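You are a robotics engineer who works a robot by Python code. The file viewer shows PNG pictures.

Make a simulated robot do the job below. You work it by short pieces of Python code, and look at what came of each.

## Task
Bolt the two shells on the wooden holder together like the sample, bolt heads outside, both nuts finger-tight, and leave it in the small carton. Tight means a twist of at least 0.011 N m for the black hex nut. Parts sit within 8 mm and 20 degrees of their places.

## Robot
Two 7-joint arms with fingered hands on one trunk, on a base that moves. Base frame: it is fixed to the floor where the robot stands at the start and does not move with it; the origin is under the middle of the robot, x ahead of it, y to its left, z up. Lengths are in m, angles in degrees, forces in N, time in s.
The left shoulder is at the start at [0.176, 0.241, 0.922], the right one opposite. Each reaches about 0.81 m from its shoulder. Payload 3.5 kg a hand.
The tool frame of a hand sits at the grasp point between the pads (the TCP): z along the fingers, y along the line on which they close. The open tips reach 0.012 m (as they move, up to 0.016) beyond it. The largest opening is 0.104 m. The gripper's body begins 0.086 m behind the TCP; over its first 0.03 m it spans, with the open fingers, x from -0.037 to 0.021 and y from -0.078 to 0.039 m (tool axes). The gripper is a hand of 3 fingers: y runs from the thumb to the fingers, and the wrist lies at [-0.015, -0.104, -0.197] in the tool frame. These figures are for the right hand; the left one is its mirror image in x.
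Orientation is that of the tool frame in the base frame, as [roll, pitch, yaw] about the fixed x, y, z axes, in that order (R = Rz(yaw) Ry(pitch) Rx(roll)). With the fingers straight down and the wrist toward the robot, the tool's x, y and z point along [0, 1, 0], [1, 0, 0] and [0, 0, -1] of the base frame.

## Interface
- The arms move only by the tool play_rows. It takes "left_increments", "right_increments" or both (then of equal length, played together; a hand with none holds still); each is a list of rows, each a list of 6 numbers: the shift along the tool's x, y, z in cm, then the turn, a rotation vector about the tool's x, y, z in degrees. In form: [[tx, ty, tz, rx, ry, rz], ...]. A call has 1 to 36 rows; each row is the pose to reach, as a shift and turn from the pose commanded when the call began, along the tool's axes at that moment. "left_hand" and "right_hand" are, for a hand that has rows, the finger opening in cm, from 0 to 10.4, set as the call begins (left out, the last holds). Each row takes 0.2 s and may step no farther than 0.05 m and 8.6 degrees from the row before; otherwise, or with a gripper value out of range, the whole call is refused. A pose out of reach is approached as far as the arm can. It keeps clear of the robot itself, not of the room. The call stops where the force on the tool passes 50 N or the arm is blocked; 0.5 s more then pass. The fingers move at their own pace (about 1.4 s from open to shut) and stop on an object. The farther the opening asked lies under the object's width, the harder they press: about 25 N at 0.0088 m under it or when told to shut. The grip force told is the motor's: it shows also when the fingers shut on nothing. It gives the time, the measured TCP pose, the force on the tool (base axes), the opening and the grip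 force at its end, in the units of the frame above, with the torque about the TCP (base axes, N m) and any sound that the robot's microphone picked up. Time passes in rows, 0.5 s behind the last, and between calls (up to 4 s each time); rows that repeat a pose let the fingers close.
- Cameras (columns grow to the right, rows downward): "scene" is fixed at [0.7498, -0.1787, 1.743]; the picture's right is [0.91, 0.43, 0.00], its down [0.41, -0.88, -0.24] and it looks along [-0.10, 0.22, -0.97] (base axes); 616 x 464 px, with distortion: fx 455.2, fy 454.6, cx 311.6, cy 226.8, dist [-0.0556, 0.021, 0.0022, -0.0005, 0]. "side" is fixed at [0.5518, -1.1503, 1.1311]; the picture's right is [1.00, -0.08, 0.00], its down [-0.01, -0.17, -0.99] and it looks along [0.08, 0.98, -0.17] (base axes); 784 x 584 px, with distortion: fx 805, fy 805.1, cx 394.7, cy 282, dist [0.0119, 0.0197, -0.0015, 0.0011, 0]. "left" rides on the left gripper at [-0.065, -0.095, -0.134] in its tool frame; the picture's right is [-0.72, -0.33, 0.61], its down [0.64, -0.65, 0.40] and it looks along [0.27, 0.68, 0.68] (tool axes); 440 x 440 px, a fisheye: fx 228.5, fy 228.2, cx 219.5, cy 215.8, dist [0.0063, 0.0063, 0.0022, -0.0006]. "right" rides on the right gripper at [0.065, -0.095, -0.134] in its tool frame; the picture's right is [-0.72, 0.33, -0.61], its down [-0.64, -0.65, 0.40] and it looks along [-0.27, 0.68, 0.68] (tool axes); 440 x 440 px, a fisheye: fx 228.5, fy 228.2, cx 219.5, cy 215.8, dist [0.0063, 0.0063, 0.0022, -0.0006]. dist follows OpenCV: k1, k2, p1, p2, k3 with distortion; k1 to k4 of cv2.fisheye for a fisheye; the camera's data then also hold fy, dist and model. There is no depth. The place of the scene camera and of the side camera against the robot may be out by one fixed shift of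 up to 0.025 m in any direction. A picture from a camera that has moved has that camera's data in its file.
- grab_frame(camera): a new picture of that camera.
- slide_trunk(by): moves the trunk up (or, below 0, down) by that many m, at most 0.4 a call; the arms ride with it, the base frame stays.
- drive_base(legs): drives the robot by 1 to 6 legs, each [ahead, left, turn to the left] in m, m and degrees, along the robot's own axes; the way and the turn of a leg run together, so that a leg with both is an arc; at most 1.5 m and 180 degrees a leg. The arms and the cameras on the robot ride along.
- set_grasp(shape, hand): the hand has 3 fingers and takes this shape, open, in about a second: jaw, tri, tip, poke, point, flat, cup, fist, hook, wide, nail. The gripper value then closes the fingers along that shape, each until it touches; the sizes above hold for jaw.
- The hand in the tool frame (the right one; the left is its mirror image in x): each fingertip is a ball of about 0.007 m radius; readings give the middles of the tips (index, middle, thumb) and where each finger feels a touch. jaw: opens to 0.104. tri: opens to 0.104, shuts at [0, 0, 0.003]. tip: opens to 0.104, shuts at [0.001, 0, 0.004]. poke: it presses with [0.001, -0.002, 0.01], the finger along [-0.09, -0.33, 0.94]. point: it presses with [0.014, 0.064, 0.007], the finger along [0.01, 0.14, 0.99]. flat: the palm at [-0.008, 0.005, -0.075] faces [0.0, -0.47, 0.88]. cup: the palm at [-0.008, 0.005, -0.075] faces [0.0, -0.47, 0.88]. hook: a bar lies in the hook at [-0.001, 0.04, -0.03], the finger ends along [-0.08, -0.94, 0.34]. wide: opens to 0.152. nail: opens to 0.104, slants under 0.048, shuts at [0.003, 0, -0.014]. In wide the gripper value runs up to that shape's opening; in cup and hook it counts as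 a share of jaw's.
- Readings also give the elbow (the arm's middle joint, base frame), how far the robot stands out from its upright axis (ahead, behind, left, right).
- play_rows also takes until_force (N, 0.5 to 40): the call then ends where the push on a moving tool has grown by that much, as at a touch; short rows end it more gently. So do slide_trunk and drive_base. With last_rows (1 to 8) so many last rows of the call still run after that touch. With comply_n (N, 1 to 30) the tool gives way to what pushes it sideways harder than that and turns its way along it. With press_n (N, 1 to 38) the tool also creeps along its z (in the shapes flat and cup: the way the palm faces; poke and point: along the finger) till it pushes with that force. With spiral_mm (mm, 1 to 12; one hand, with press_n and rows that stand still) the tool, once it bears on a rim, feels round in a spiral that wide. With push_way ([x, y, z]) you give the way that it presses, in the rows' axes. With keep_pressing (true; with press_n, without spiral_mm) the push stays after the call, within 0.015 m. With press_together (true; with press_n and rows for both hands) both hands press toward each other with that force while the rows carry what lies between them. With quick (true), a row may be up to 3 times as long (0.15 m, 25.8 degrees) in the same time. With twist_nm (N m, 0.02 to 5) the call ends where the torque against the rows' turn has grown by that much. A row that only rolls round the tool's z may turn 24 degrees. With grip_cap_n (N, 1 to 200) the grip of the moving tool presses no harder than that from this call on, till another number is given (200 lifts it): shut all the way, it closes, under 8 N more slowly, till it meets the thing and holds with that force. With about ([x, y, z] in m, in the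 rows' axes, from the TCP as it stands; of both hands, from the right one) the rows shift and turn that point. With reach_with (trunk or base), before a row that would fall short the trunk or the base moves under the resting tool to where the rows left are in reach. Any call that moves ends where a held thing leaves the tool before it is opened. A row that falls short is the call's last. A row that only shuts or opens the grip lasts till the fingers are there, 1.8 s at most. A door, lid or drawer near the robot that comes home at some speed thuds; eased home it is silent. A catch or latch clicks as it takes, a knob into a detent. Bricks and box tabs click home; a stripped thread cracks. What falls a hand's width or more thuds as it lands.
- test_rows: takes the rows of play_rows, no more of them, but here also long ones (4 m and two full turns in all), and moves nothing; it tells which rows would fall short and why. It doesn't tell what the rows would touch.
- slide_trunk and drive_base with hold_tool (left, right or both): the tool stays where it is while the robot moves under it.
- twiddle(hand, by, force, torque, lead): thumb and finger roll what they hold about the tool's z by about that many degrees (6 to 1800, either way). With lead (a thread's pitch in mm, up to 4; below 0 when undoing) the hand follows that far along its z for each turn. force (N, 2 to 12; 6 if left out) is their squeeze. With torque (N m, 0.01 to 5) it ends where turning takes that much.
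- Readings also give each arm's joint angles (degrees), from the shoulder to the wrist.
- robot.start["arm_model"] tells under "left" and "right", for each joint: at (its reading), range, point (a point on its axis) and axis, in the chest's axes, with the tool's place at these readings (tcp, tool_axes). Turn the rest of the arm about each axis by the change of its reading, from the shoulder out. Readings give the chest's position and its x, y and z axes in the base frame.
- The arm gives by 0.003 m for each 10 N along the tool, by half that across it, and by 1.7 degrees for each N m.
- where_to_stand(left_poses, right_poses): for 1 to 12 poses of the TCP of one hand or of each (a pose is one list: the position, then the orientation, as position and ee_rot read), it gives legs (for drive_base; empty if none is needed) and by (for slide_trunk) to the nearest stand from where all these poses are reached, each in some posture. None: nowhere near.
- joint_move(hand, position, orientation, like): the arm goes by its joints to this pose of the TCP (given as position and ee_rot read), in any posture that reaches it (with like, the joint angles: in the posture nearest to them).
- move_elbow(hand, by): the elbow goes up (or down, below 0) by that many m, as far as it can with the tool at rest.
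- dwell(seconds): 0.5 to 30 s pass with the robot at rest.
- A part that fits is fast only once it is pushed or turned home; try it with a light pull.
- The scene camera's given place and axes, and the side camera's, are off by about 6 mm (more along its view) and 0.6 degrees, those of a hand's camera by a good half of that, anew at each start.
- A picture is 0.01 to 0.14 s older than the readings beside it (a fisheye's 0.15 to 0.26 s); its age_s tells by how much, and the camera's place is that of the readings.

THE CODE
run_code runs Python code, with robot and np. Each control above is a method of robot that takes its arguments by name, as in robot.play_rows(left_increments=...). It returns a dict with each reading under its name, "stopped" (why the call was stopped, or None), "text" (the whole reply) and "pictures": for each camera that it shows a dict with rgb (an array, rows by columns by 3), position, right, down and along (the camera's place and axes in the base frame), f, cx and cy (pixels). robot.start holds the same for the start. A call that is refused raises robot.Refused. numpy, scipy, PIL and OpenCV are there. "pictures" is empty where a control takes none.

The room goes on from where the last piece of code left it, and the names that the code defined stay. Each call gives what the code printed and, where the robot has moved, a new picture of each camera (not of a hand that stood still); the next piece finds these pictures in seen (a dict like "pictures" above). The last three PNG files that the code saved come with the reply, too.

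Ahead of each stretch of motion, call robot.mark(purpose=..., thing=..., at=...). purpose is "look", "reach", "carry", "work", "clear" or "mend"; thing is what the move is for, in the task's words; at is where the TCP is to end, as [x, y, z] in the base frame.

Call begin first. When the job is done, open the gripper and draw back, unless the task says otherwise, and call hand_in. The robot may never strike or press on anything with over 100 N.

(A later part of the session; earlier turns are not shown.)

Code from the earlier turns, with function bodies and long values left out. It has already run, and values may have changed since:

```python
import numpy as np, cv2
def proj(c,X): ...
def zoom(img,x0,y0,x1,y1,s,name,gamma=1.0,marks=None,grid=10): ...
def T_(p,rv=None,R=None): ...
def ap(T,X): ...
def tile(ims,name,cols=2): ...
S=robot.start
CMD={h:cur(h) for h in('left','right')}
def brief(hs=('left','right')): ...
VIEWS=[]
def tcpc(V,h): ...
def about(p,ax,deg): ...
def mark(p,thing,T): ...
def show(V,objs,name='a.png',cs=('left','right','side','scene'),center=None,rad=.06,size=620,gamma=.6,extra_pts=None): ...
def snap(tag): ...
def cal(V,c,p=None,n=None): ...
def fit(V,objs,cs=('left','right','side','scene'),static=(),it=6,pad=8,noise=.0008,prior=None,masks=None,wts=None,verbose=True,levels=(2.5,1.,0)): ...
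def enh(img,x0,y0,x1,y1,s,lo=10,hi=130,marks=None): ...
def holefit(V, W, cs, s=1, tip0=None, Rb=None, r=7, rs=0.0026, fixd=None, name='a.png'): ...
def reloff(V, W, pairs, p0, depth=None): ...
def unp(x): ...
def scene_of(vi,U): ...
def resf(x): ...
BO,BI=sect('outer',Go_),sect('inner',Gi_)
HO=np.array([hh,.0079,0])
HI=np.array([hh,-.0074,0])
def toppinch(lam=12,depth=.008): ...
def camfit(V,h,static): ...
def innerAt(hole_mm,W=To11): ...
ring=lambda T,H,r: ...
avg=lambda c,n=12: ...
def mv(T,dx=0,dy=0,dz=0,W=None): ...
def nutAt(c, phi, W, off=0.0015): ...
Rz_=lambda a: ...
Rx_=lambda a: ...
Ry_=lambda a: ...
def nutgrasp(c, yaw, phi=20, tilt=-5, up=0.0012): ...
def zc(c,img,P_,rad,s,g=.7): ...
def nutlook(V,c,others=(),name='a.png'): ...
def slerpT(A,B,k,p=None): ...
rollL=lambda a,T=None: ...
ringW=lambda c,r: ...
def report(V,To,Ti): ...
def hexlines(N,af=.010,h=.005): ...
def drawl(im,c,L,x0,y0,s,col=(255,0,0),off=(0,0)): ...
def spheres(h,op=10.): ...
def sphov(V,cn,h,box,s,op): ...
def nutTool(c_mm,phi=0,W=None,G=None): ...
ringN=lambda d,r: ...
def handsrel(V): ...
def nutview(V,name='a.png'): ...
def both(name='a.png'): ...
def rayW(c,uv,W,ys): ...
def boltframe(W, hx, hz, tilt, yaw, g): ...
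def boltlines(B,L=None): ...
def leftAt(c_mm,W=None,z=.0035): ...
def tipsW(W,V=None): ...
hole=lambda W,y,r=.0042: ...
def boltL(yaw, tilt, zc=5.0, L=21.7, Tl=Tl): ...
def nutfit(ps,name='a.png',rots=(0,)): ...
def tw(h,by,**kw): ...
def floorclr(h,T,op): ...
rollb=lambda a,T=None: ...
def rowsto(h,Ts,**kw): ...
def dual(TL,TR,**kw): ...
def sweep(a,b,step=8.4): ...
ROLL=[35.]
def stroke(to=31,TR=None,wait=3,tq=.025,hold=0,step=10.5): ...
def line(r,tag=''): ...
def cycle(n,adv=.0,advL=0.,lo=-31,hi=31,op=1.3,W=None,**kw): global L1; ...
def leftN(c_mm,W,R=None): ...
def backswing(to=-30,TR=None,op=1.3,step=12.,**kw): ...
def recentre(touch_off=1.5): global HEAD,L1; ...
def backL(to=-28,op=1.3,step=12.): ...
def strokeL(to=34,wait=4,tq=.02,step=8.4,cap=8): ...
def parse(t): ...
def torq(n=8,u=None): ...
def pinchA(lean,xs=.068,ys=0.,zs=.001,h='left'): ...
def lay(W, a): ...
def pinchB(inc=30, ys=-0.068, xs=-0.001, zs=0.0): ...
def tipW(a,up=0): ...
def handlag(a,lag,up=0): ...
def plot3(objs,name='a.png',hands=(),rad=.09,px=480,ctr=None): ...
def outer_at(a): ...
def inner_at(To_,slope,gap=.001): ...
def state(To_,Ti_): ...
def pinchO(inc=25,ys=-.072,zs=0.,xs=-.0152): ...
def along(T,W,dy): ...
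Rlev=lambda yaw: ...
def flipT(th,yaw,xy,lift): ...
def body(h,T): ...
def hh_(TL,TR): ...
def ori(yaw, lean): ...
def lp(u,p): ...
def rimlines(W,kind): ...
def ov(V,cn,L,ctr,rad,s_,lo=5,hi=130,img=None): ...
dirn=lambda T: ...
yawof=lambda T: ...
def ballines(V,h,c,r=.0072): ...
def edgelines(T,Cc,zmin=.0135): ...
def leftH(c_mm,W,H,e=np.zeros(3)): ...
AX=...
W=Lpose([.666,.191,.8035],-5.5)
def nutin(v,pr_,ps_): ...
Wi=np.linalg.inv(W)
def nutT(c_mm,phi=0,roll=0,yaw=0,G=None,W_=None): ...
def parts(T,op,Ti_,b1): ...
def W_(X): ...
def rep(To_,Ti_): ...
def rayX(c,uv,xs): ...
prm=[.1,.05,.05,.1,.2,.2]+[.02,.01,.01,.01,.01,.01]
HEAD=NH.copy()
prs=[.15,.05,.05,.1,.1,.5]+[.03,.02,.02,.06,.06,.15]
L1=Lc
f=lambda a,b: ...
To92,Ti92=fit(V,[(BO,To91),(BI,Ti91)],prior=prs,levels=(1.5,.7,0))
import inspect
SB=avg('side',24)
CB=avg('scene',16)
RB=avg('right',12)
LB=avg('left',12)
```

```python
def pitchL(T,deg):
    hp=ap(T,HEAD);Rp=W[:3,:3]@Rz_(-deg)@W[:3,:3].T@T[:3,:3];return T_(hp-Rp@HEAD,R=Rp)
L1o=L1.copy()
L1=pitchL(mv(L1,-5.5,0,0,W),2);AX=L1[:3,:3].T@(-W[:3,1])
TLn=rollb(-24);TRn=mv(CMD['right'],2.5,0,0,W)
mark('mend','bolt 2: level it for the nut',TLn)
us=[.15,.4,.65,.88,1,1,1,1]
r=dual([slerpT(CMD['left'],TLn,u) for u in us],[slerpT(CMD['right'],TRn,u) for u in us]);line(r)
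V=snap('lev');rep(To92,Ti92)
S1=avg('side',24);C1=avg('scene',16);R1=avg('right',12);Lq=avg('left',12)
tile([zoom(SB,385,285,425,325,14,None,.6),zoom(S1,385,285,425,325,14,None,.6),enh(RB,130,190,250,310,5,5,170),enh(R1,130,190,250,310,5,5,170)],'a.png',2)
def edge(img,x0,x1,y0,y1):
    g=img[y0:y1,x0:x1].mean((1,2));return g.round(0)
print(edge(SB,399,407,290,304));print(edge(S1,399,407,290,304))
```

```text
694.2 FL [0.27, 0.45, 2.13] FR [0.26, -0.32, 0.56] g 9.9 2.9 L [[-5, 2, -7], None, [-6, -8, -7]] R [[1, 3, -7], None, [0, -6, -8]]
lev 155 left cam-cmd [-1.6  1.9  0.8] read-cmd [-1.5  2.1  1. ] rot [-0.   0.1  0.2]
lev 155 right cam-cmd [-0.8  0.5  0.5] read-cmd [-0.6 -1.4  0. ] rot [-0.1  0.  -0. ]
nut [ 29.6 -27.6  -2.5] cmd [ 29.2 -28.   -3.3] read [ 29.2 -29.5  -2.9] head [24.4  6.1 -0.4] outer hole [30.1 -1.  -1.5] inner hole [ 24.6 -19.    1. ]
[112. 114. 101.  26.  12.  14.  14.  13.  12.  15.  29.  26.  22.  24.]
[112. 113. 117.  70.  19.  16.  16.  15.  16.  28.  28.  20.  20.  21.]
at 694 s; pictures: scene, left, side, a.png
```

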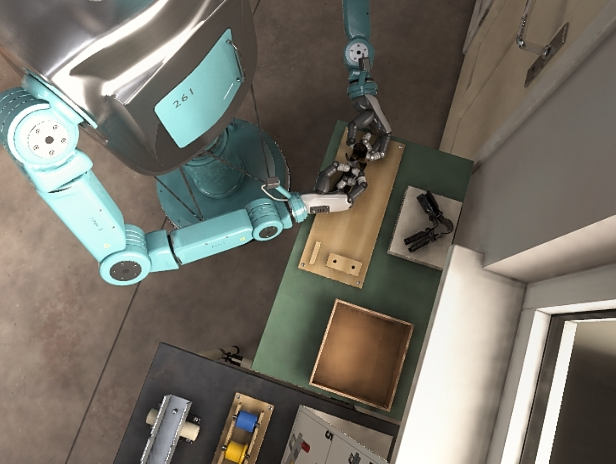

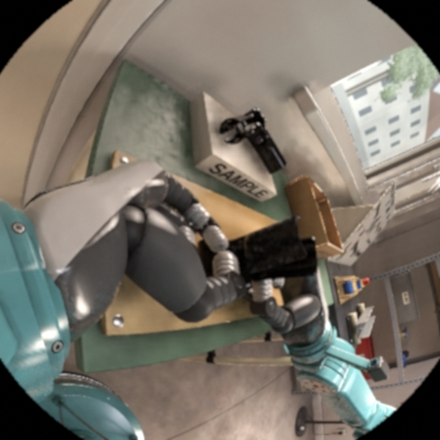

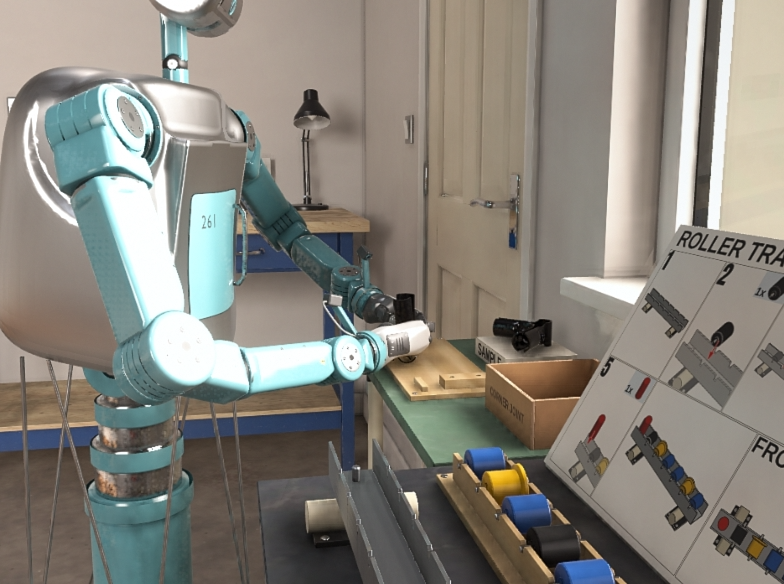

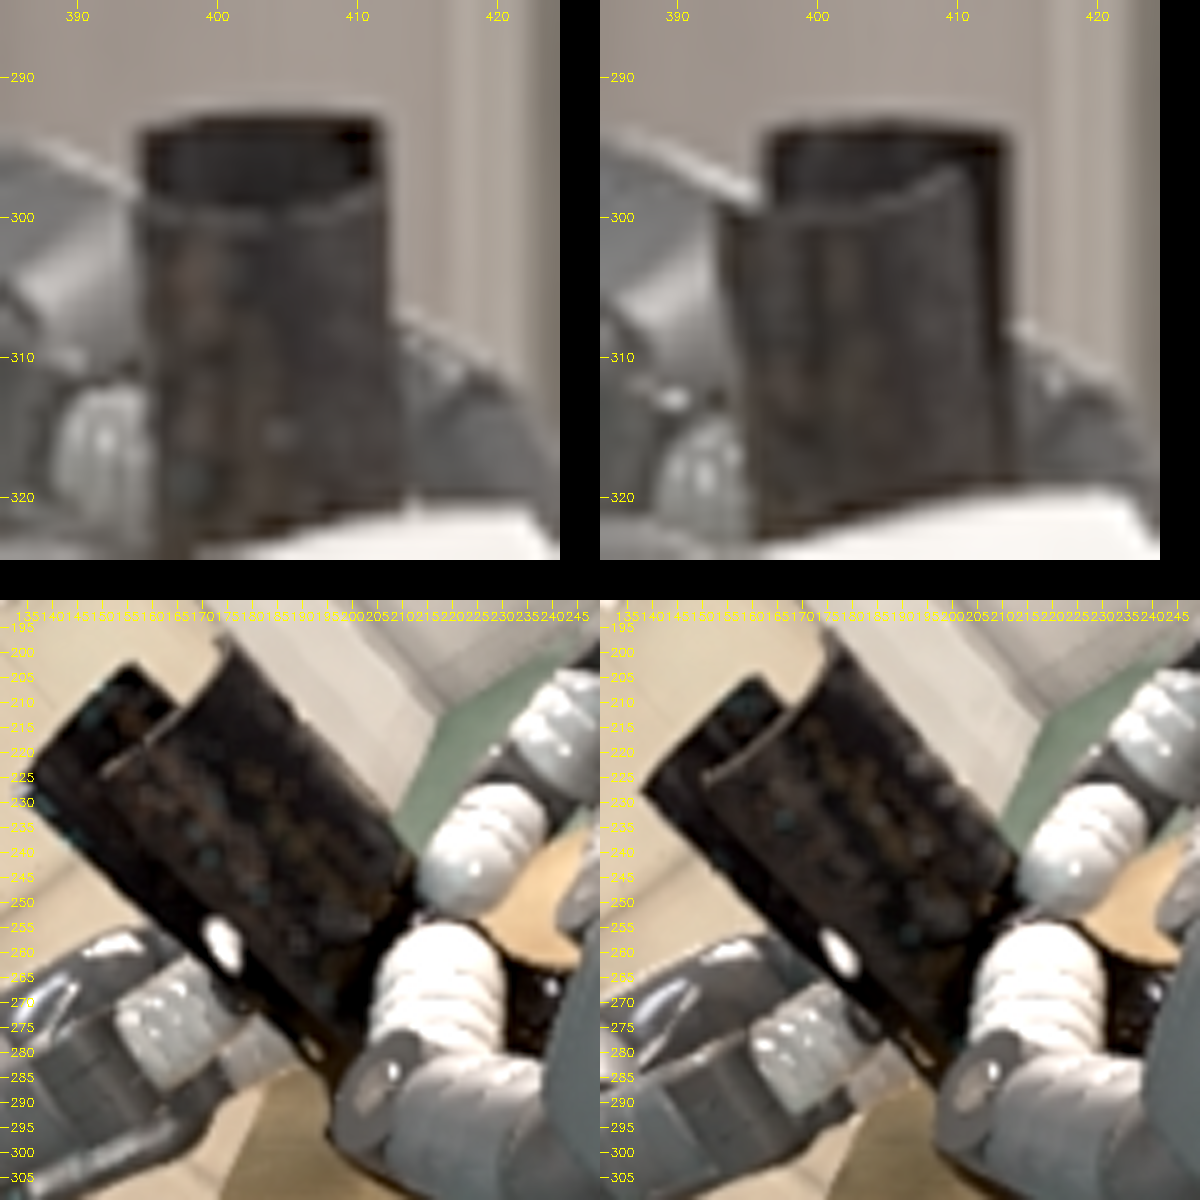

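```python
print(prs,prm)
V0=VIEWS[154]
Toa,Tia=fit(V0,[(BO,To92),(BI,Ti92)],prior=prm,levels=(1.5,.7,0))
To93,Ti93=fit(V,[(BO,Toa),(BI,Tia)],prior=prm,levels=(1.5,.7,0))
for a,b in((Toa,Tia),(To93,Ti93)):
    print('outer hole',W_(ap(a,HO)),'inner hole',W_(ap(b,HI)),'\n',(Wi@a)[:3,:2].T.round(3).tolist(),(Wi@b)[:3,:2].T.round(3).tolist())
rep(To93,Ti93)
show(V,[ap(To93,BO),ap(Ti93,BI)],'a.png',center=ap(W,np.array([.04,-.015,0])),rad=.06)
```

```text
[0.15, 0.05, 0.05, 0.1, 0.1, 0.5, 0.03, 0.02, 0.02, 0.06, 0.06, 0.15] [0.1, 0.05, 0.05, 0.1, 0.2, 0.2, 0.02, 0.01, 0.01, 0.01, 0.01, 0.01]
fit 235.3 moved [-0.  -0.2 -0.  -0.5 -0.1 -0.4  2.5 -5.6  3.9 -4.4  5.2 10.5] cam offs [ 0.3  0.   0.4  0.  -0.1 -1.1]
fit 317.7 moved [-1.1  0.2 -0.2  0.5  2.4  0.6  0.8 -1.   0.  -1.4 -0.4 -1.1] cam offs [ 1.4 -0.   1.5 -0.8  0.1 -1.2]
outer hole [30.3 -1.3 -1.7] inner hole [ 23.  -23.7   3.3] 
 [[0.997, -0.037, 0.064], [0.038, 0.999, -0.018]] [[0.989, 0.086, -0.119], [-0.101, 0.987, -0.123]]
outer hole [29.  -0.9 -2.5] inner hole [ 24.2 -24.7   3. ] 
 [[1.0, -0.025, 0.015], [0.026, 1.0, -0.008]] [[0.992, 0.067, -0.107], [-0.083, 0.985, -0.152]]
nut [ 28.4 -27.6  -1.6] cmd [ 29.2 -28.   -3.3] read [ 29.2 -29.5  -2.9] head [26.   6.2 -1.7] outer hole [29.  -0.9 -2.5] inner hole [ 24.2 -24.7   3. ]
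at 694 s; pictures: a.png
```

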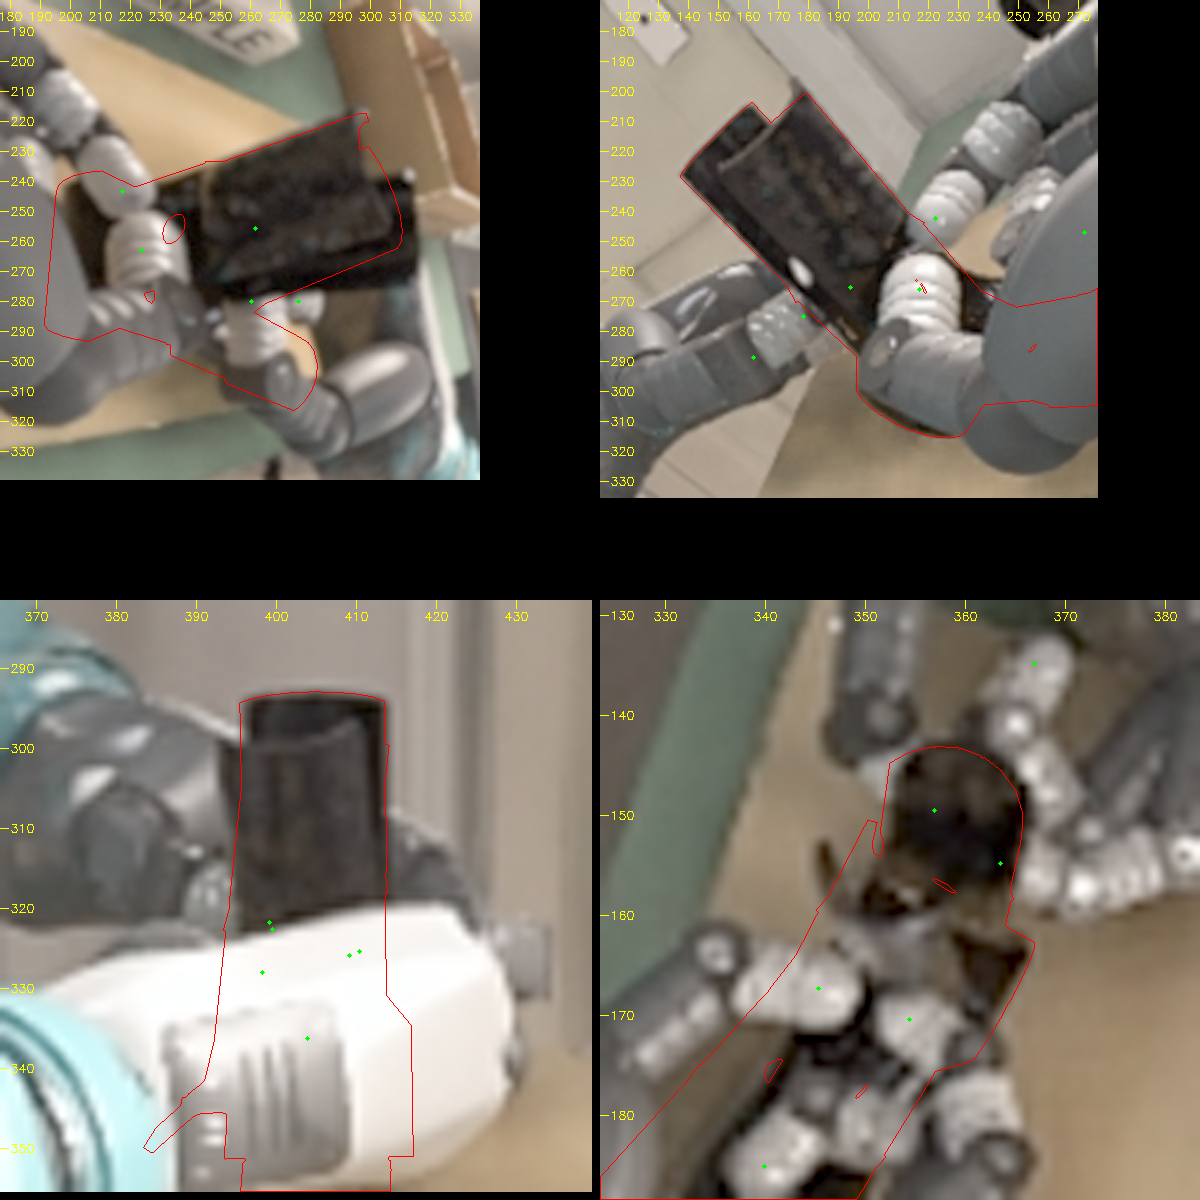

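```python
print(BI.shape,BO.shape,HI,HO)
P=BI.reshape(-1,3)*1000;t=P[P[:,0]>P[:,0].max()-.5];print(np.unique(t.round(1),axis=0))
P=BO.reshape(-1,3)*1000;t=P[P[:,0]>P[:,0].max()-.5];print(np.unique(t.round(1),axis=0))
tile([zoom(R1,130,185,190,245,11,None,.55),zoom(Lq,270,205,330,285,8,None,.55),zoom(C1,340,138,372,170,20,None,.5),zoom(S1,388,288,420,320,20,None,.55)],'a.png',2)
tile([zoom(RB,130,185,190,245,11,None,.55),zoom(LB,270,205,330,285,8,None,.55),zoom(CB,340,138,372,170,20,None,.5),zoom(SB,388,288,420,320,20,None,.55)],'b.png',2)
```

```text
(74, 8, 3) (84, 8, 3) [ 0.0287 -0.0074  0.    ] [0.0287 0.0079 0.    ]
[[ 81.8 -15.8  -0.2]
 [ 81.8 -15.8   0.2]
 [ 81.8 -15.   -4.8]
 [ 81.8 -15.    4.8]
 [ 81.8 -14.9  -5.1]
 [ 81.8 -14.9   5.1]
 [ 81.8 -13.8  -0.2]
 [ 81.8 -13.8   0.2]
 [ 81.8 -13.2  -4.2]
 [ 81.8 -13.2   4.2]
 [ 81.8 -13.1  -4.5]
 [ 81.8 -13.1   4.5]
 [ 81.8 -12.8  -9.3]
 [ 81.8 -12.8   9.3]
 [ 81.8 -12.6  -9.5]
 [ 81.8 -12.6   9.5]
 [ 81.8 -11.2  -8.1]
 [ 81.8 -11.2   8.1]
 [ 81.8 -11.   -8.3]
 [ 81.8 -11.    8.3]
 [ 81.8  -9.2 -12.8]
 [ 81.8  -9.2  12.8]
 [ 81.8  -9.  -13. ]
 [ 81.8  -9.   13. ]
 [ 81.8  -8.1 -11.2]
 [ 81.8  -8.1  11.2]
 [ 81.8  -7.8 -11.4]
 [ 81.8  -7.8  11.4]
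 [ 81.8  -4.8 -15.1]
 [ 81.8  -4.8  15.1]
 [ 81.8  -3.9 -13.3]
 [ 81.8  -3.9  13.3]]
[[ 81.3   4.5 -13.5]
 [ 81.3   4.5  13.5]
 [ 81.3   5.4 -15.3]
 [ 81.3   5.4  15.3]
 [ 81.3   8.4 -11.5]
 [ 81.3   8.4  11.5]
 [ 81.3   8.6 -11.3]
 [ 81.3   8.6  11.3]
 [ 81.3   9.6 -13.1]
 [ 81.3   9.6  13.1]
 [ 81.3   9.8 -12.9]
 [ 81.3   9.8  12.9]
 [ 81.3  11.5  -8.4]
 [ 81.3  11.5   8.4]
 [ 81.3  11.7  -8.1]
 [ 81.3  11.7   8.1]
 [ 81.3  13.1  -9.5]
 [ 81.3  13.1   9.5]
 [ 81.3  13.3  -9.3]
 [ 81.3  13.3   9.3]
 [ 81.3  13.5  -4.5]
 [ 81.3  13.5   4.5]
 [ 81.3  13.6  -4.2]
 [ 81.3  13.6   4.2]
 [ 81.3  14.2  -0.2]
 [ 81.3  14.2   0.2]
 [ 81.3  15.4  -5.1]
 [ 81.3  15.4   5.1]
 [ 81.3  15.5  -4.8]
 [ 81.3  15.5   4.8]
 [ 81.3  16.2  -0.2]
 [ 81.3  16.2   0.2]]
at 694 s; pictures: a.png, b.png
```

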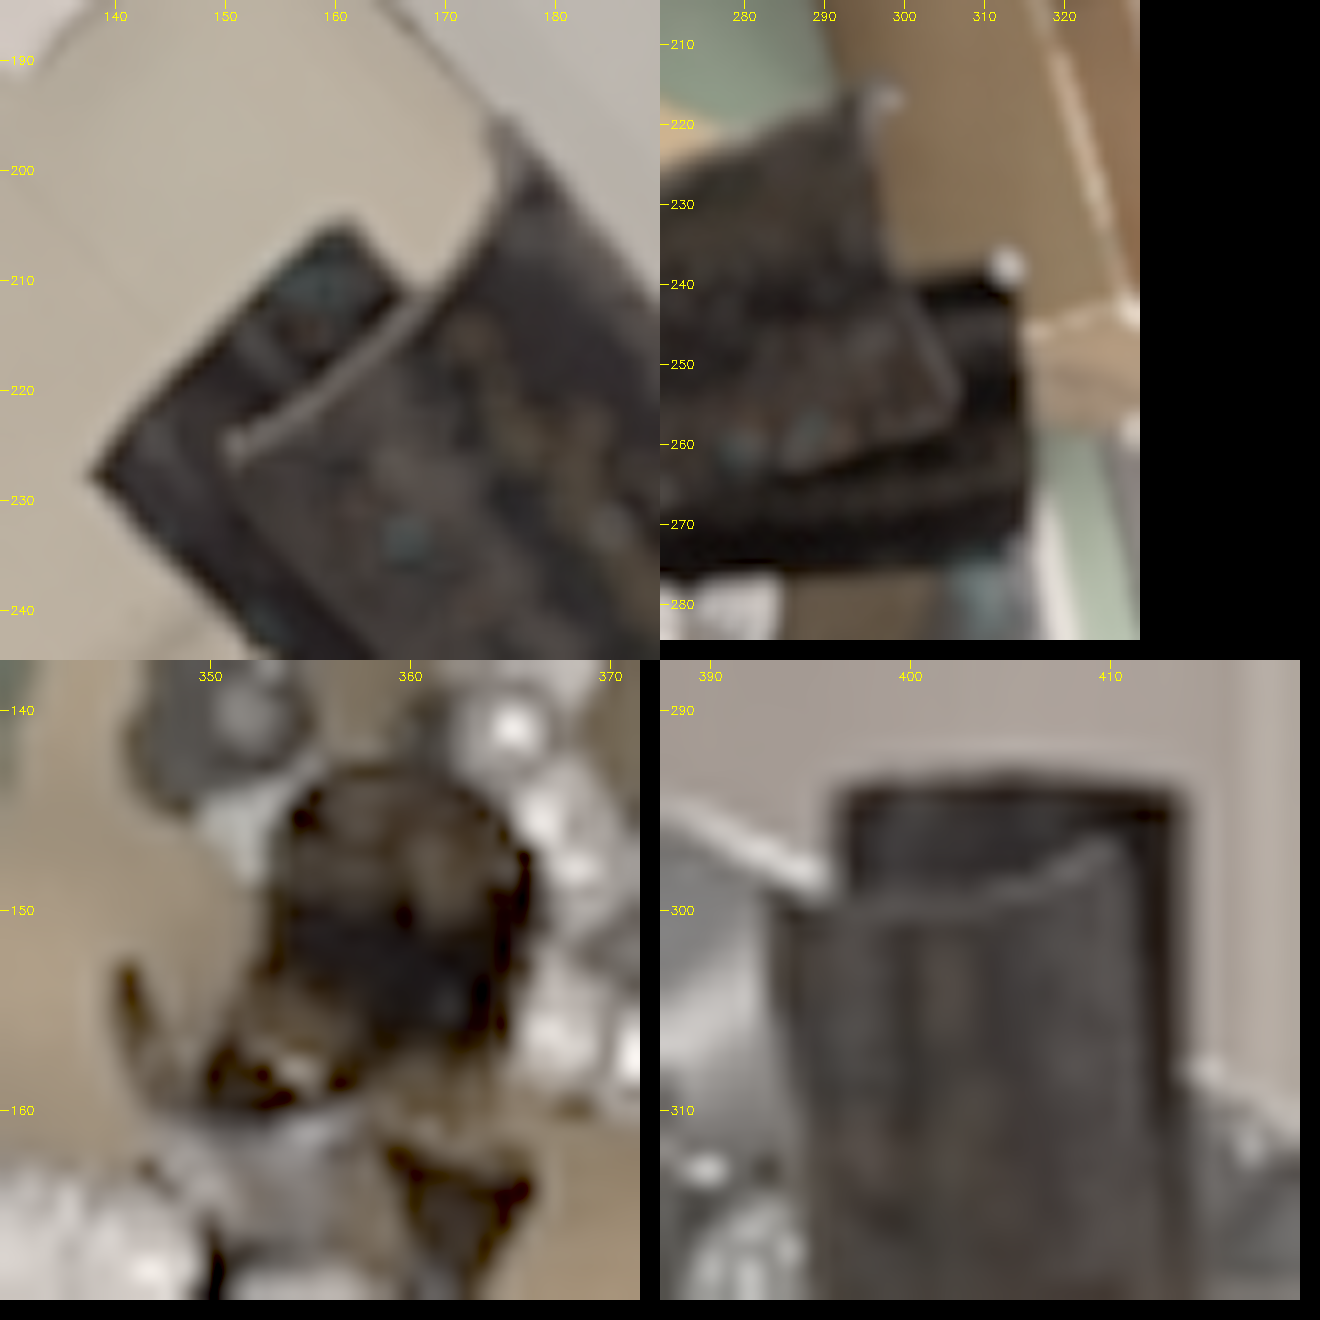

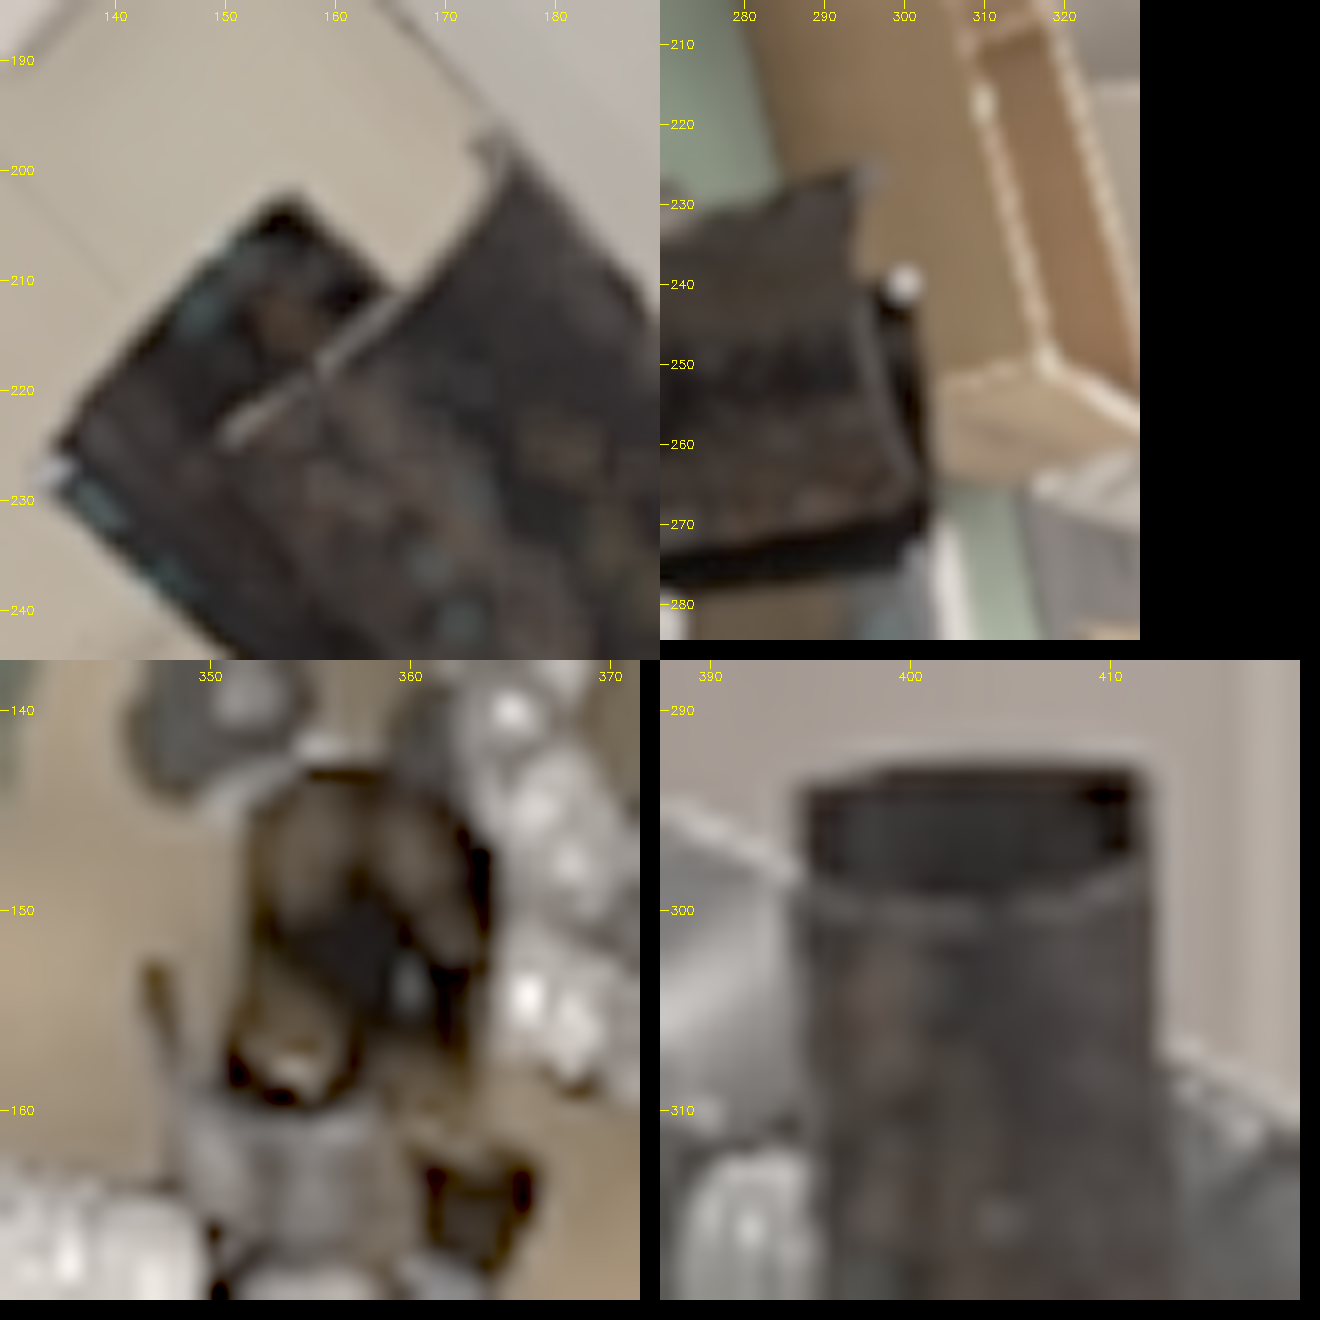

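```python
from scipy.optimize import least_squares
PN=np.array([.0818,-.0043,.0142]);PF=np.array([.0818,-.0043,-.0142])
def triw(V,obs):
    f=lambda x:np.concatenate([(proj(cal(V,c),ap(W,x/1000))[0]-np.array(u))*np.linalg.norm(ap(W,x/1000)-cal(V,c)['position'])/cal(V,c)['f']*1000 for c,u in obs])
    s=least_squares(f,np.array([80.,-20,0]));return s.x.round(1),f(s.x).round(1)
V0=VIEWS[154]
for nm,Vv,on,of in(('before',V0,[('right',(149.9,224)),('scene',(347.2,152.8)),('side',(394.7,299))],[('right',(174,197.5)),('left',(300.2,239.8)),('side',(411.2,297.5))]),
                   ('after',V,[('right',(150.7,225)),('scene',(345.6,152.7)),('side',(393.5,299.5))],[('right',(175.3,196)),('left',(313,237.7)),('side',(410,296.8))])):
    print(nm,'near',*triw(Vv,on),'far',*triw(Vv,of))
print('model Ti92',W_(ap(Ti92,PN)),W_(ap(Ti92,PF)))
print('outer corners',W_(ap(To93,[.0813,.005,.0144])),W_(ap(To93,[.0813,.005,-.0144])))
for cn in('right','left','side','scene'):print(cn,proj(cal(V,cn),ap(To93,np.array([[.0813,.005,.0144],[.0813,.005,-.0144]]))).round(1).tolist())
```

```text
before near [ 77.1 -23.   14.8] [ 0.7 -0.1 -0.  -0.4 -0.3 -0.3] far [ 78.9 -25.3 -12.3] [-0.3 -0.6 -0.1 -0.5 -0.7  0.8]
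after near [ 77.8 -25.4  16.8] [ 0.7  1.   0.3  0.5 -0.3 -1.4] far [ 81.4 -29.7 -10.9] [-0.4 -0.6 -0.4  0.2  0.   0.3]
model Ti92 [ 77.7 -21.3  15.2] [ 77.6 -22.6 -13.1]
outer corners [81.3 -5.  12.6] [ 81.7  -5.2 -16.2]
right [[138.8, 228.1], [161.0, 204.0]]
left [[305.0, 257.9], [299.0, 218.5]]
side [[396.0, 294.4], [413.0, 294.2]]
scene [[352.7, 145.2], [365.2, 152.1]]
at 694 s; pictures: none, as the robot has not moved
```

```python
T0=CMD['right'].copy();T1=mv(T0,-.7,4.5,-1.2,W)
mark('work','nut 2 onto bolt 2',T1)
r=rowsto('right',[slerpT(T0,T1,u) for u in(.15,.35,.55,.75,.9,1,1,1,1,1)],right_hand=0,grip_cap_n=7);line(r)
V=snap('push');rep(To93,Ti93)
S2=avg('side',16);C2=avg('scene',16);R2=avg('right',12);L2=avg('left',12)
def corners(R_,L_,C_,S_,name='a.png'):tile([zoom(R_,130,185,190,245,11,None,.55),zoom(L_,270,205,330,285,8,None,.55),zoom(C_,340,138,372,170,20,None,.5),zoom(S_,388,288,420,320,20,None,.55)],name,2)
corners(R2,L2,C2,S2)
tile([enh(R1,170,225,245,300,9,5,170),enh(R2,170,225,245,300,9,5,170)],'b.png',2)
```

```text
t 696.3
  + left_mean force : [-0.31, 4.67, 0.95]
  + left_touch : [[-0.0054, 0.0032, -0.0076], None, [-0.0062, -0.0066, -0.0077]]
  + right_mean force : [-0.11, -5.01, 0.4]
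  + right_touch : [[0.0009, 0.0025, -0.0073], None, [-0.0003, -0.0079, -0.008]]
  + right joints allow a turn about the tool's z of : [180.0, -90.0]
 696.3 FL [-0.31, 4.67, 0.95] FR [-0.11, -5.01, 0.4] g 10.2 6.8 L [[-5, 3, -8], None, [-6, -7, -8]] R [[1, 2, -7], None, [0, -8, -8]]
push 156 left cam-cmd [-0.2  4.2  2. ] read-cmd [-0.5  2.4  0.8] rot [-0.3  0.   0.2]
push 156 right cam-cmd [-0.6 -0.6  1.1] read-cmd [-0.9 -1.  -1. ] rot [-0.1 -0.1 -0. ]
nut [ 29.5 -24.2  -4. ] cmd [ 28.5 -23.5  -4.5] read [ 27.5 -24.5  -3.7] head [25.7  8.5 -1.6] outer hole [29.  -0.9 -2.5] inner hole [ 24.2 -24.7   3. ]
at 696 s; pictures: scene, side, a.png, b.png
```

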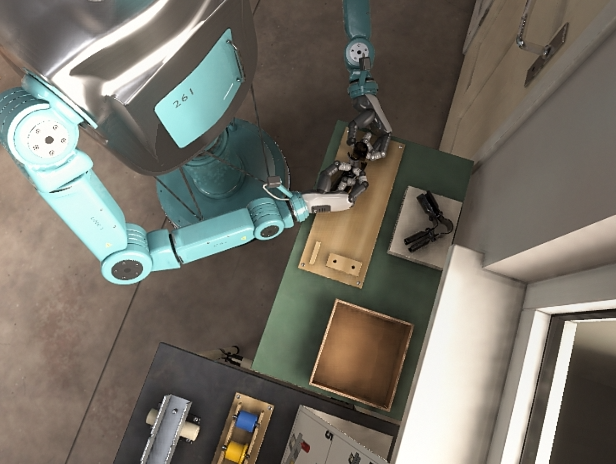

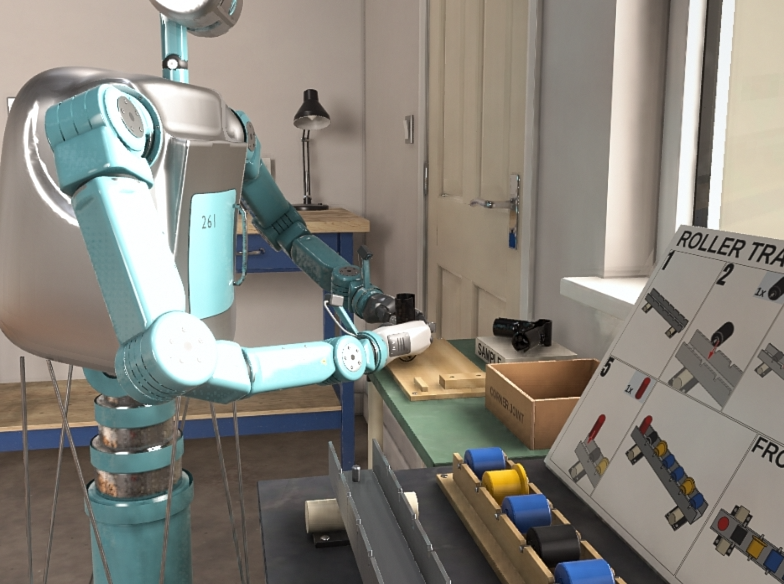

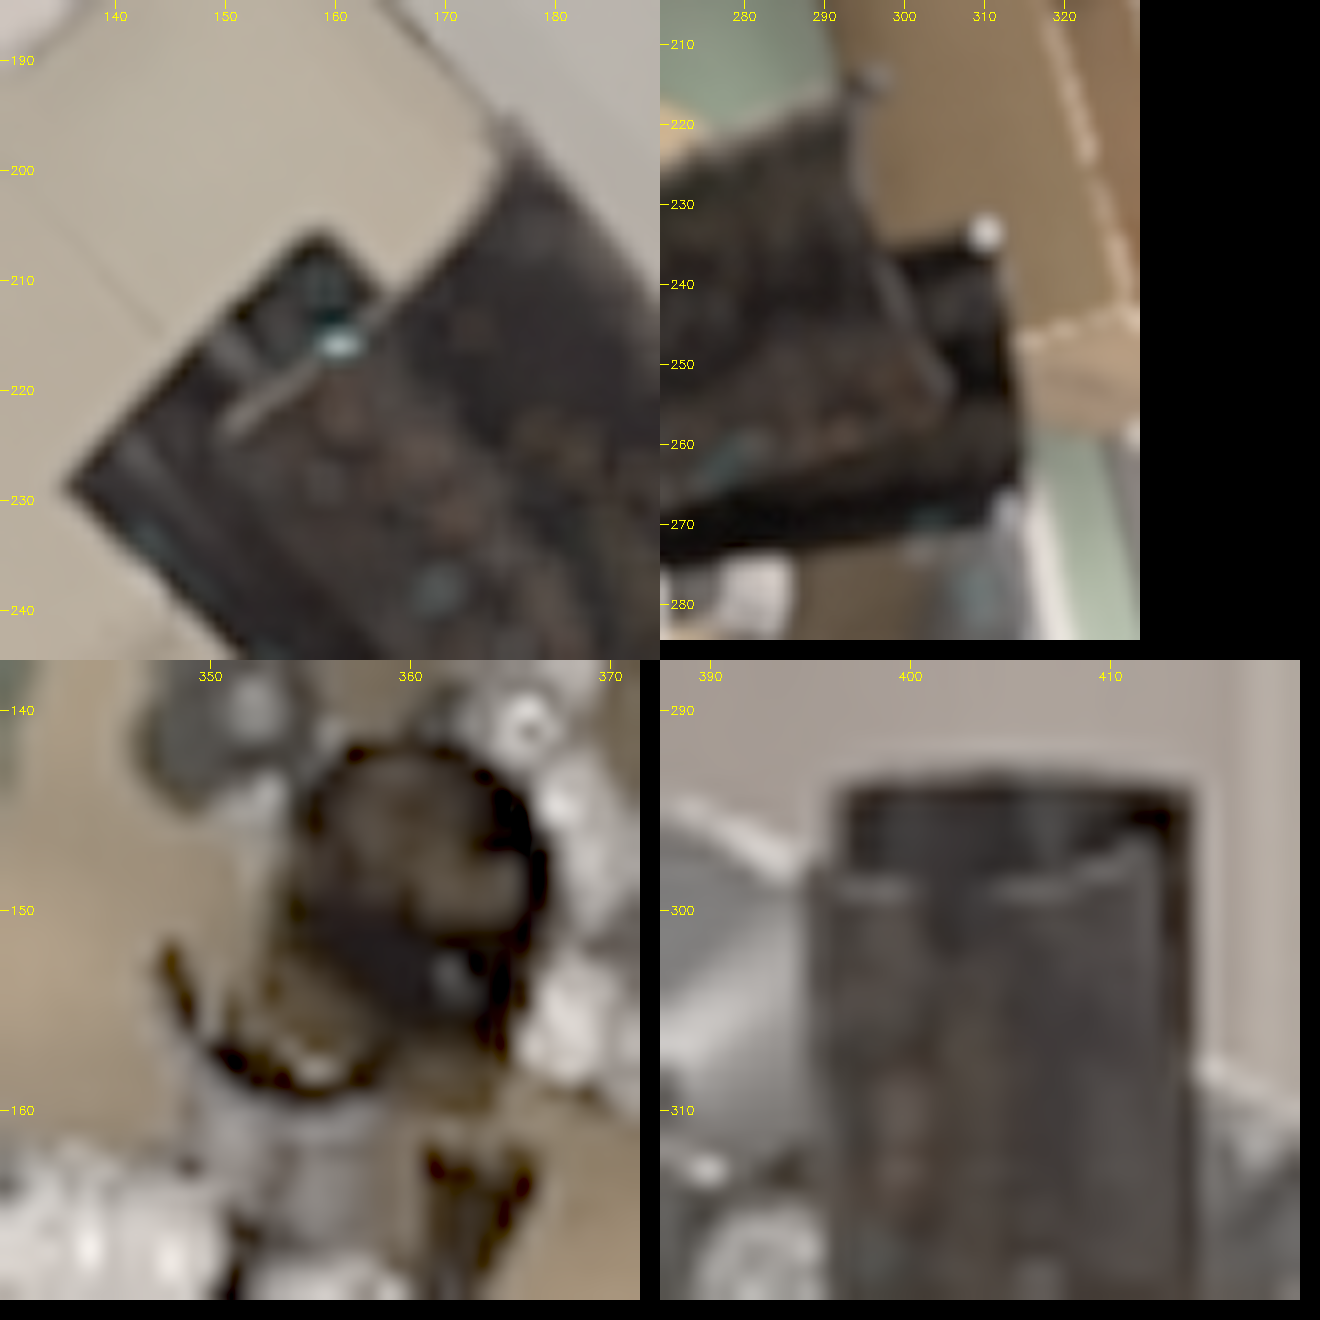

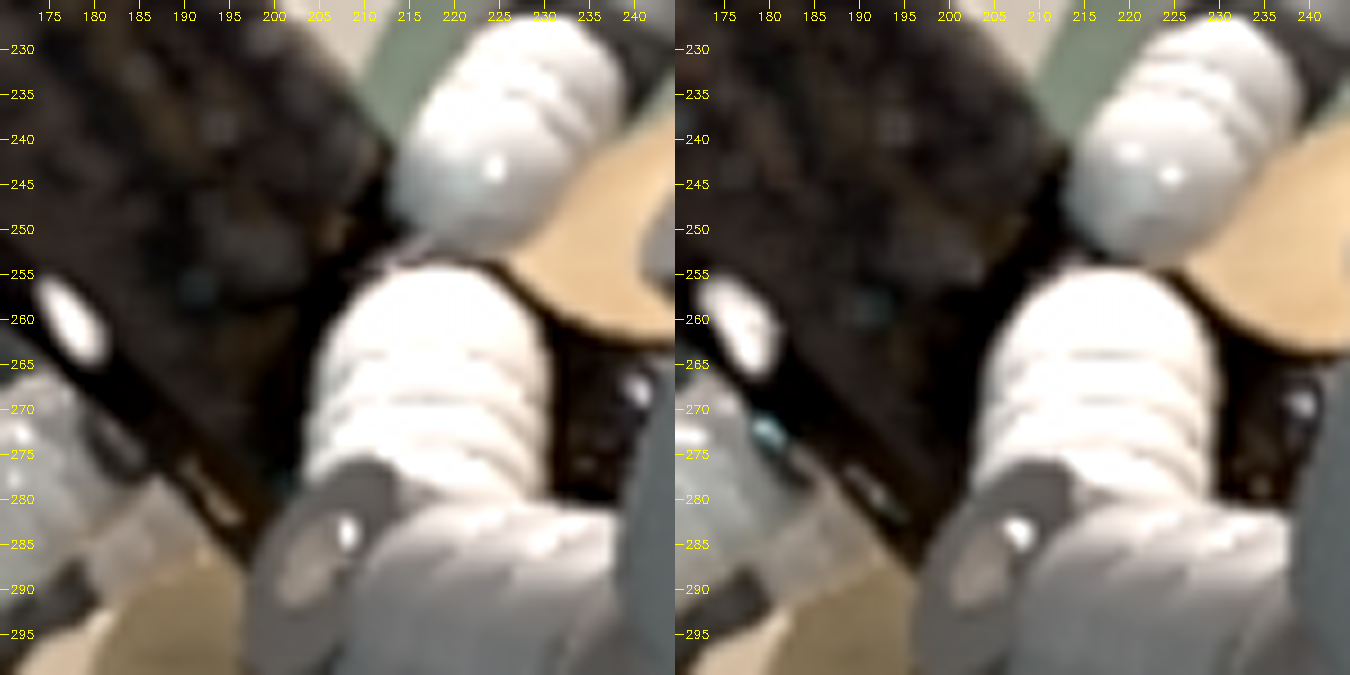

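```python
for i,v in enumerate(VIEWS):
    try:
        s=v['S'];TL=tcpc(v,'left');TR=tcpc(v,'right');d=np.linalg.inv(TL)@TR
        if np.linalg.norm(d[:3,3])<.035 and d[2,2]<-.9:
            tl=s.get('left_touch');tr=s.get('right_touch')
            g=lambda t,T:None if not t or t[0] is None or t[2] is None else ap(T,np.mean([t[0],t[2]],0))
            a=g(tl,np.eye(4));b=g(tr,d)
            print(i,v.get('tag'),s['t'],'R in L',(d[:3,3]*1000).round(1),'touchL',None if a is None else (a*1000).round(1),'touchR in L',None if b is None else (b*1000).round(1),'F',s['right_ft_force'],s['right_grip_force'],s['left_grip_force'])
    except Exception as e:pass
print(V.keys())
```

```text
47 nut on tip 2 134.9 R in L [ 4.1  1.4 27. ] touchL [-0.8 -1.   3. ] touchR in L [ 1.9 -1.8 34.4] F [0.8, 0.3, -1.3] 7.0 4.7
48 roll 2 137.6 R in L [ 5.6 -0.4 26.4] touchL [-2.1 -0.7  2.8] touchR in L [ 2.6 -0.8 33.6] F [0.7, 0.6, -0.5] 6.5 4.0
49 pull 2 139.9 R in L [ 3.3 -3.9 28.9] touchL [-1.3  0.1  4. ] touchR in L [ 0.6 -2.8 36. ] F [0.6, -0.3, -0.7] 6.7 4.3
50 nut on bolt? 141.1 R in L [ 3.5 -4.  28.9] touchL [-1.6  0.   4.1] touchR in L [ 0.7 -2.9 36. ] F [-0.4, -0.9, -0.2] 0.1 4.7
51 at nut on bolt 142.4 R in L [ 4.8 -4.4 24.6] touchL [-1.9  0.5  4.6] touchR in L [ 1.5 -4.2 31.6] F [0.1, 0.0, -0.5] 0.1 5.0
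52 nut regripped 144.4 R in L [ 3.4 -0.8 23.4] touchL [-1.6 -0.2  3.6] touchR in L [-1.3  2.3 31.2] F [0.5, -2.0, -0.4] 4.7 4.2
53 centred 145.8 R in L [ 2.6 -3.1 24.4] touchL [-1.8 -0.4  3.8] touchR in L None F [-0.6, -0.1, -0.8] 0.1 4.3
54 nut regripped 2 147.2 R in L [ 3.  -3.8 23.7] touchL [-1.8 -0.1  3.6] touchR in L [ 0.2 -3.2 32.5] F [0.6, -1.0, 0.1] 7.0 4.7
55 left open 149.2 R in L [ 3.5 -1.1 24.1] touchL [-1.8 -0.1  3.6] touchR in L [ 0.7 -2.8 31.9] F [-0.2, -0.3, 0.7] 7.2 0.1
56 tw1 181.3 R in L [ 1.1 -1.6 23.1] touchL None touchR in L [-1.7 -3.3 30.9] F [0.8, -0.5, 0.7] 6.7 0.1
62 at nut 1b 190.7 R in L [ 1.8 -0.4 20.6] touchL [-0.7  0.6  3. ] touchR in L None F [0.0, -0.7, -0.2] 0.0 8.4
63 regrip head 194.6 R in L [ 3.2 -1.  23.2] touchL [-0.5  0.5  3.3] touchR in L [ 0.8 -2.7 31.8] F [-0.3, -0.5, 0.2] 7.0 0.0
64 before twiddle R 197.6 R in L [ 4.5 -1.6 24.9] touchL [-1.  -1.2  3.2] touchR in L [ 1.6 -3.2 33.1] F [-0.4, -1.6, 0.4] 7.3 9.9
65 after twiddle R 213.3 R in L [ 4.  -1.6 26.8] touchL [-0.5  0.1  3.8] touchR in L [ 1.1 -3.3 35.1] F [0.7, -1.8, 0.7] 8.7 9.7
66 right open 214.7 R in L [ 4.2 -1.6 26.1] touchL [-1.2 -0.3  3.3] touchR in L [ 1.3 -3.3 34.3] F [0.3, -0.6, -0.1] 0.0 8.9
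67 right deeper 216.5 R in L [ 4.4 -4.3 23. ] touchL [-1.1 -0.2  2.9] touchR in L None F [-0.1, -0.9, -0.4] 0.2 9.2
68 tw2 234.0 R in L [ 4.6 -4.1 21.9] touchL [-2.2  0.3  4.2] touchR in L [-0.5 -4.1 34.3] F [-0.5, -1.2, 0.3] 0.1 9.2
69 squared 236.5 R in L [ 2.7  0.6 23.1] touchL [-1.1  0.4  3.6] touchR in L [-1.6 -0.5 34.6] F [-2.4, -1.5, 0.1] 4.9 9.3
70 ratchet -35 261.1 R in L [ 0.8  2.4 19.8] touchL [-1.2 -0.8  3.9] touchR in L None F [0.3, -0.5, 0.8] 0.0 9.4
71 ratchet 13 309.0 R in L [ 5.  -4.4 19.8] touchL [-1.2 -0.1  3.8] touchR in L [ 1.5 -3.6 30.2] F [-1.6, -1.9, 0.4] 5.4 8.8
72 open 21 355.8 R in L [ 3.8  0.1 20.9] touchL [-1.2  0.6  3.9] touchR in L None F [0.1, -1.1, -0.3] 0.0 8.8
73 head slipped 413.7 R in L [ 3.7 -2.5 19.8] touchL [-4.3 -0.1  3. ] touchR in L [-3.1 -3.6 27.3] F [-1.7, 0.6, 0.3] 7.0 5.7
74 settled 416.5 R in L [ 4.  -3.4 19. ] touchL None touchR in L [-0.2 -3.7 27.5] F [1.0, 0.0, 0.2] 2.8 0.2
75 thumb on edge 418.1 R in L [ 4.8 -0.1 19.7] touchL [-2.1 -5.   5.8] touchR in L [ 0.8 -1.4 28.6] F [1.8, -1.3, -0.3] 7.1 9.6
78 before head 432.7 R in L [ 6.9 -3.  30.8] touchL [ 0.3 -1.4 -7.9] touchR in L [ 4.7 -5.6 39.1] F [-0.4, -0.1, 0.0] 3.2 0.1
79 left nail before head 435.6 R in L [ 3.4 -4.9 15.1] touchL [ 0.3 -1.4 -7.9] touchR in L [ 2.  -6.6 22.7] F [-0.7, -0.3, 0.0] 3.5 3.5
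80 levelled 441.2 R in L [-0.3  2.1  6. ] touchL [-4.9 -0.9 -9.6] touchR in L [-1.9 -0.1 14.3] F [-0.1, -0.3, 0.5] 0.1 3.5
81 twist stop 453.5 R in L [ 2.3 -3.   4.9] touchL [-4.2 -0.8 -7.6] touchR in L [ 0.6 -2.  17.2] F [-1.2, -1.2, 3.0] 7.3 7.9
82 left open 461.4 R in L [ 3.5 -1.8  4.1] touchL [-5.5 -2.4 -7. ] touchR in L [-0.8 -4.7 16.3] F [0.0, 0.3, 0.8] 2.9 0.1
131 pre2 640.6 R in L [-5.6  2.4 21.5] touchL [-4.6 -2.2 -7. ] touchR in L [-4.6  1.2 29.1] F [0.8, -1.2, 0.3] 6.7 8.2
132 see tip 641.9 R in L [-5.  -0.3 28.1] touchL [-3.8 -2.  -7.7] touchR in L [-5.6 -1.5 35.7] F [-1.3, 0.0, 0.3] 7.4 7.8
133 nut2 on tip 643.9 R in L [-0.2  1.8 17.6] touchL [-4.1 -2.  -6.9] touchR in L [ 0.3 -0.5 25.4] F [0.1, -0.1, 0.8] 6.9 7.8
134 nut2 on tip b 645.6 R in L [-1.3 -0.1 19.8] touchL [-3.6 -1.4 -6.7] touchR in L [-0.1 -4.9 27.2] F [-0.3, -0.7, -1.1] 6.9 7.7
135 back off 647.1 R in L [-2.  -3.1 27.6] touchL [-4.6 -2.3 -7.2] touchR in L [-1.7 -5.5 34.9] F [1.1, 0.1, -0.3] 2.8 3.4
136 near tip 648.4 R in L [-1.9 -3.3 21.3] touchL [-5.  -2.1 -7. ] touchR in L [-1.1 -5.4 28.8] F [0.0, 0.4, 0.1] 3.2 3.4
137 on tip c 650.6 R in L [-1.  -3.6 18.2] touchL [-4.4 -2.4 -7.4] touchR in L [-2.1 -6.5 26. ] F [-1.4, -1.8, -0.7] 4.4 4.2
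138 roll n2 653.7 R in L [-3.1 -4.1 17.6] touchL [-5.6 -2.3 -8. ] touchR in L [-6.2 -4.9 25.1] F [-1.6, -1.6, -1.0] 5.6 7.1
139 pull n2 657.4 R in L [-2.9 -3.5 22. ] touchL [-5.4 -2.6 -7.4] touchR in L [-5.3 -4.7 29.3] F [-0.6, -0.4, -0.2] 3.3 2.9
140 see tip 2 658.8 R in L [-3.  -4.7 34.2] touchL [-5.4 -2.7 -6.5] touchR in L [-5.3 -6.8 42.2] F [0.2, 0.0, 0.5] 3.4 3.0
142 near tip 2 661.7 R in L [-1.8 -3.3 24.4] touchL [-5.5 -2.8 -7.4] touchR in L [-2.7 -4.8 31.7] F [-0.7, 0.3, -0.6] 3.0 3.1
143 on tip d 663.5 R in L [-0.6 -3.7 20.5] touchL [-5.8 -2.1 -7.3] touchR in L [-2.4 -5.2 28.3] F [-0.1, -1.2, 0.1] 4.1 3.8
144 wound back 666.8 R in L [ 0.4  1.6 18.4] touchL [-6.8 -2.8 -7.6] touchR in L [ 1.1 -0.7 25.7] F [1.1, -1.8, 0.5] 6.0 6.0
145 roll n2 b 670.4 R in L [-2.7 -3.5 18.9] touchL [-7.8 -2.7 -7.3] touchR in L [-3.7 -4.6 26.4] F [-0.3, -2.4, -0.6] 2.8 3.4
146 left open n2 673.6 R in L [ 0.7  1.3 15.5] touchL None touchR in L [ 1.2 -1.1 23.6] F [0.1, -0.3, 0.4] 3.0 0.2
147 roll n2 c 676.9 R in L [-0.5 -4.9 16.4] touchL [-5.8 -1.2 -9.4] touchR in L [-2.2 -7.1 24. ] F [-0.3, -0.5, 0.3] 3.0 3.1
148 pull n2 b 678.7 R in L [ 0.3 -3.8 19.2] touchL [-5.5 -1.6 -9.4] touchR in L [-0.2 -6.7 26.4] F [0.3, 0.0, 0.1] 2.6 2.7
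149 left open n2 b 682.4 R in L [ 2.6  1.  20.2] touchL [-8.2 -1.6 -7.7] touchR in L [ 1.  -1.4 27.4] F [0.5, 0.5, -1.1] 4.8 0.0
150 left shut n2 685.7 R in L [ 1.6 -1.2 19.5] touchL [-2.  -2.1 -7.4] touchR in L [ 3.2 -2.6 26. ] F [0.1, -0.7, -1.8] 5.7 6.9
153 on tip e 692.5 R in L [ 2.5  1.9 18.4] touchL [-2.4 -2.7 -7.6] touchR in L [ 2.5 -0.9 25.4] F [-0.1, -0.3, 0.1] 3.7 7.9
154 base 692.5 R in L [ 2.5  1.9 18.4] touchL [-2.4 -2.7 -7.6] touchR in L [ 2.5 -0.9 25.4] F [-0.1, -0.3, 0.1] 3.7 7.9
155 lev 694.2 R in L [-7.  -1.5 19. ] touchL [-5.5 -2.6 -7. ] touchR in L [-7.5 -3.8 26. ] F [0.7, -0.1, 1.0] 2.9 9.9
156 push 696.3 R in L [-5.8 -0.6 18. ] touchL [-5.8 -1.7 -7.6] touchR in L [-5.7 -4.  25.4] F [0.8, -4.8, 0.6] 6.8 10.2
dict_keys(['left', 'right', 'scene', 'side', 'tag', 'S', 'cmd'])
at 696 s; pictures: none, as the robot has not moved
```

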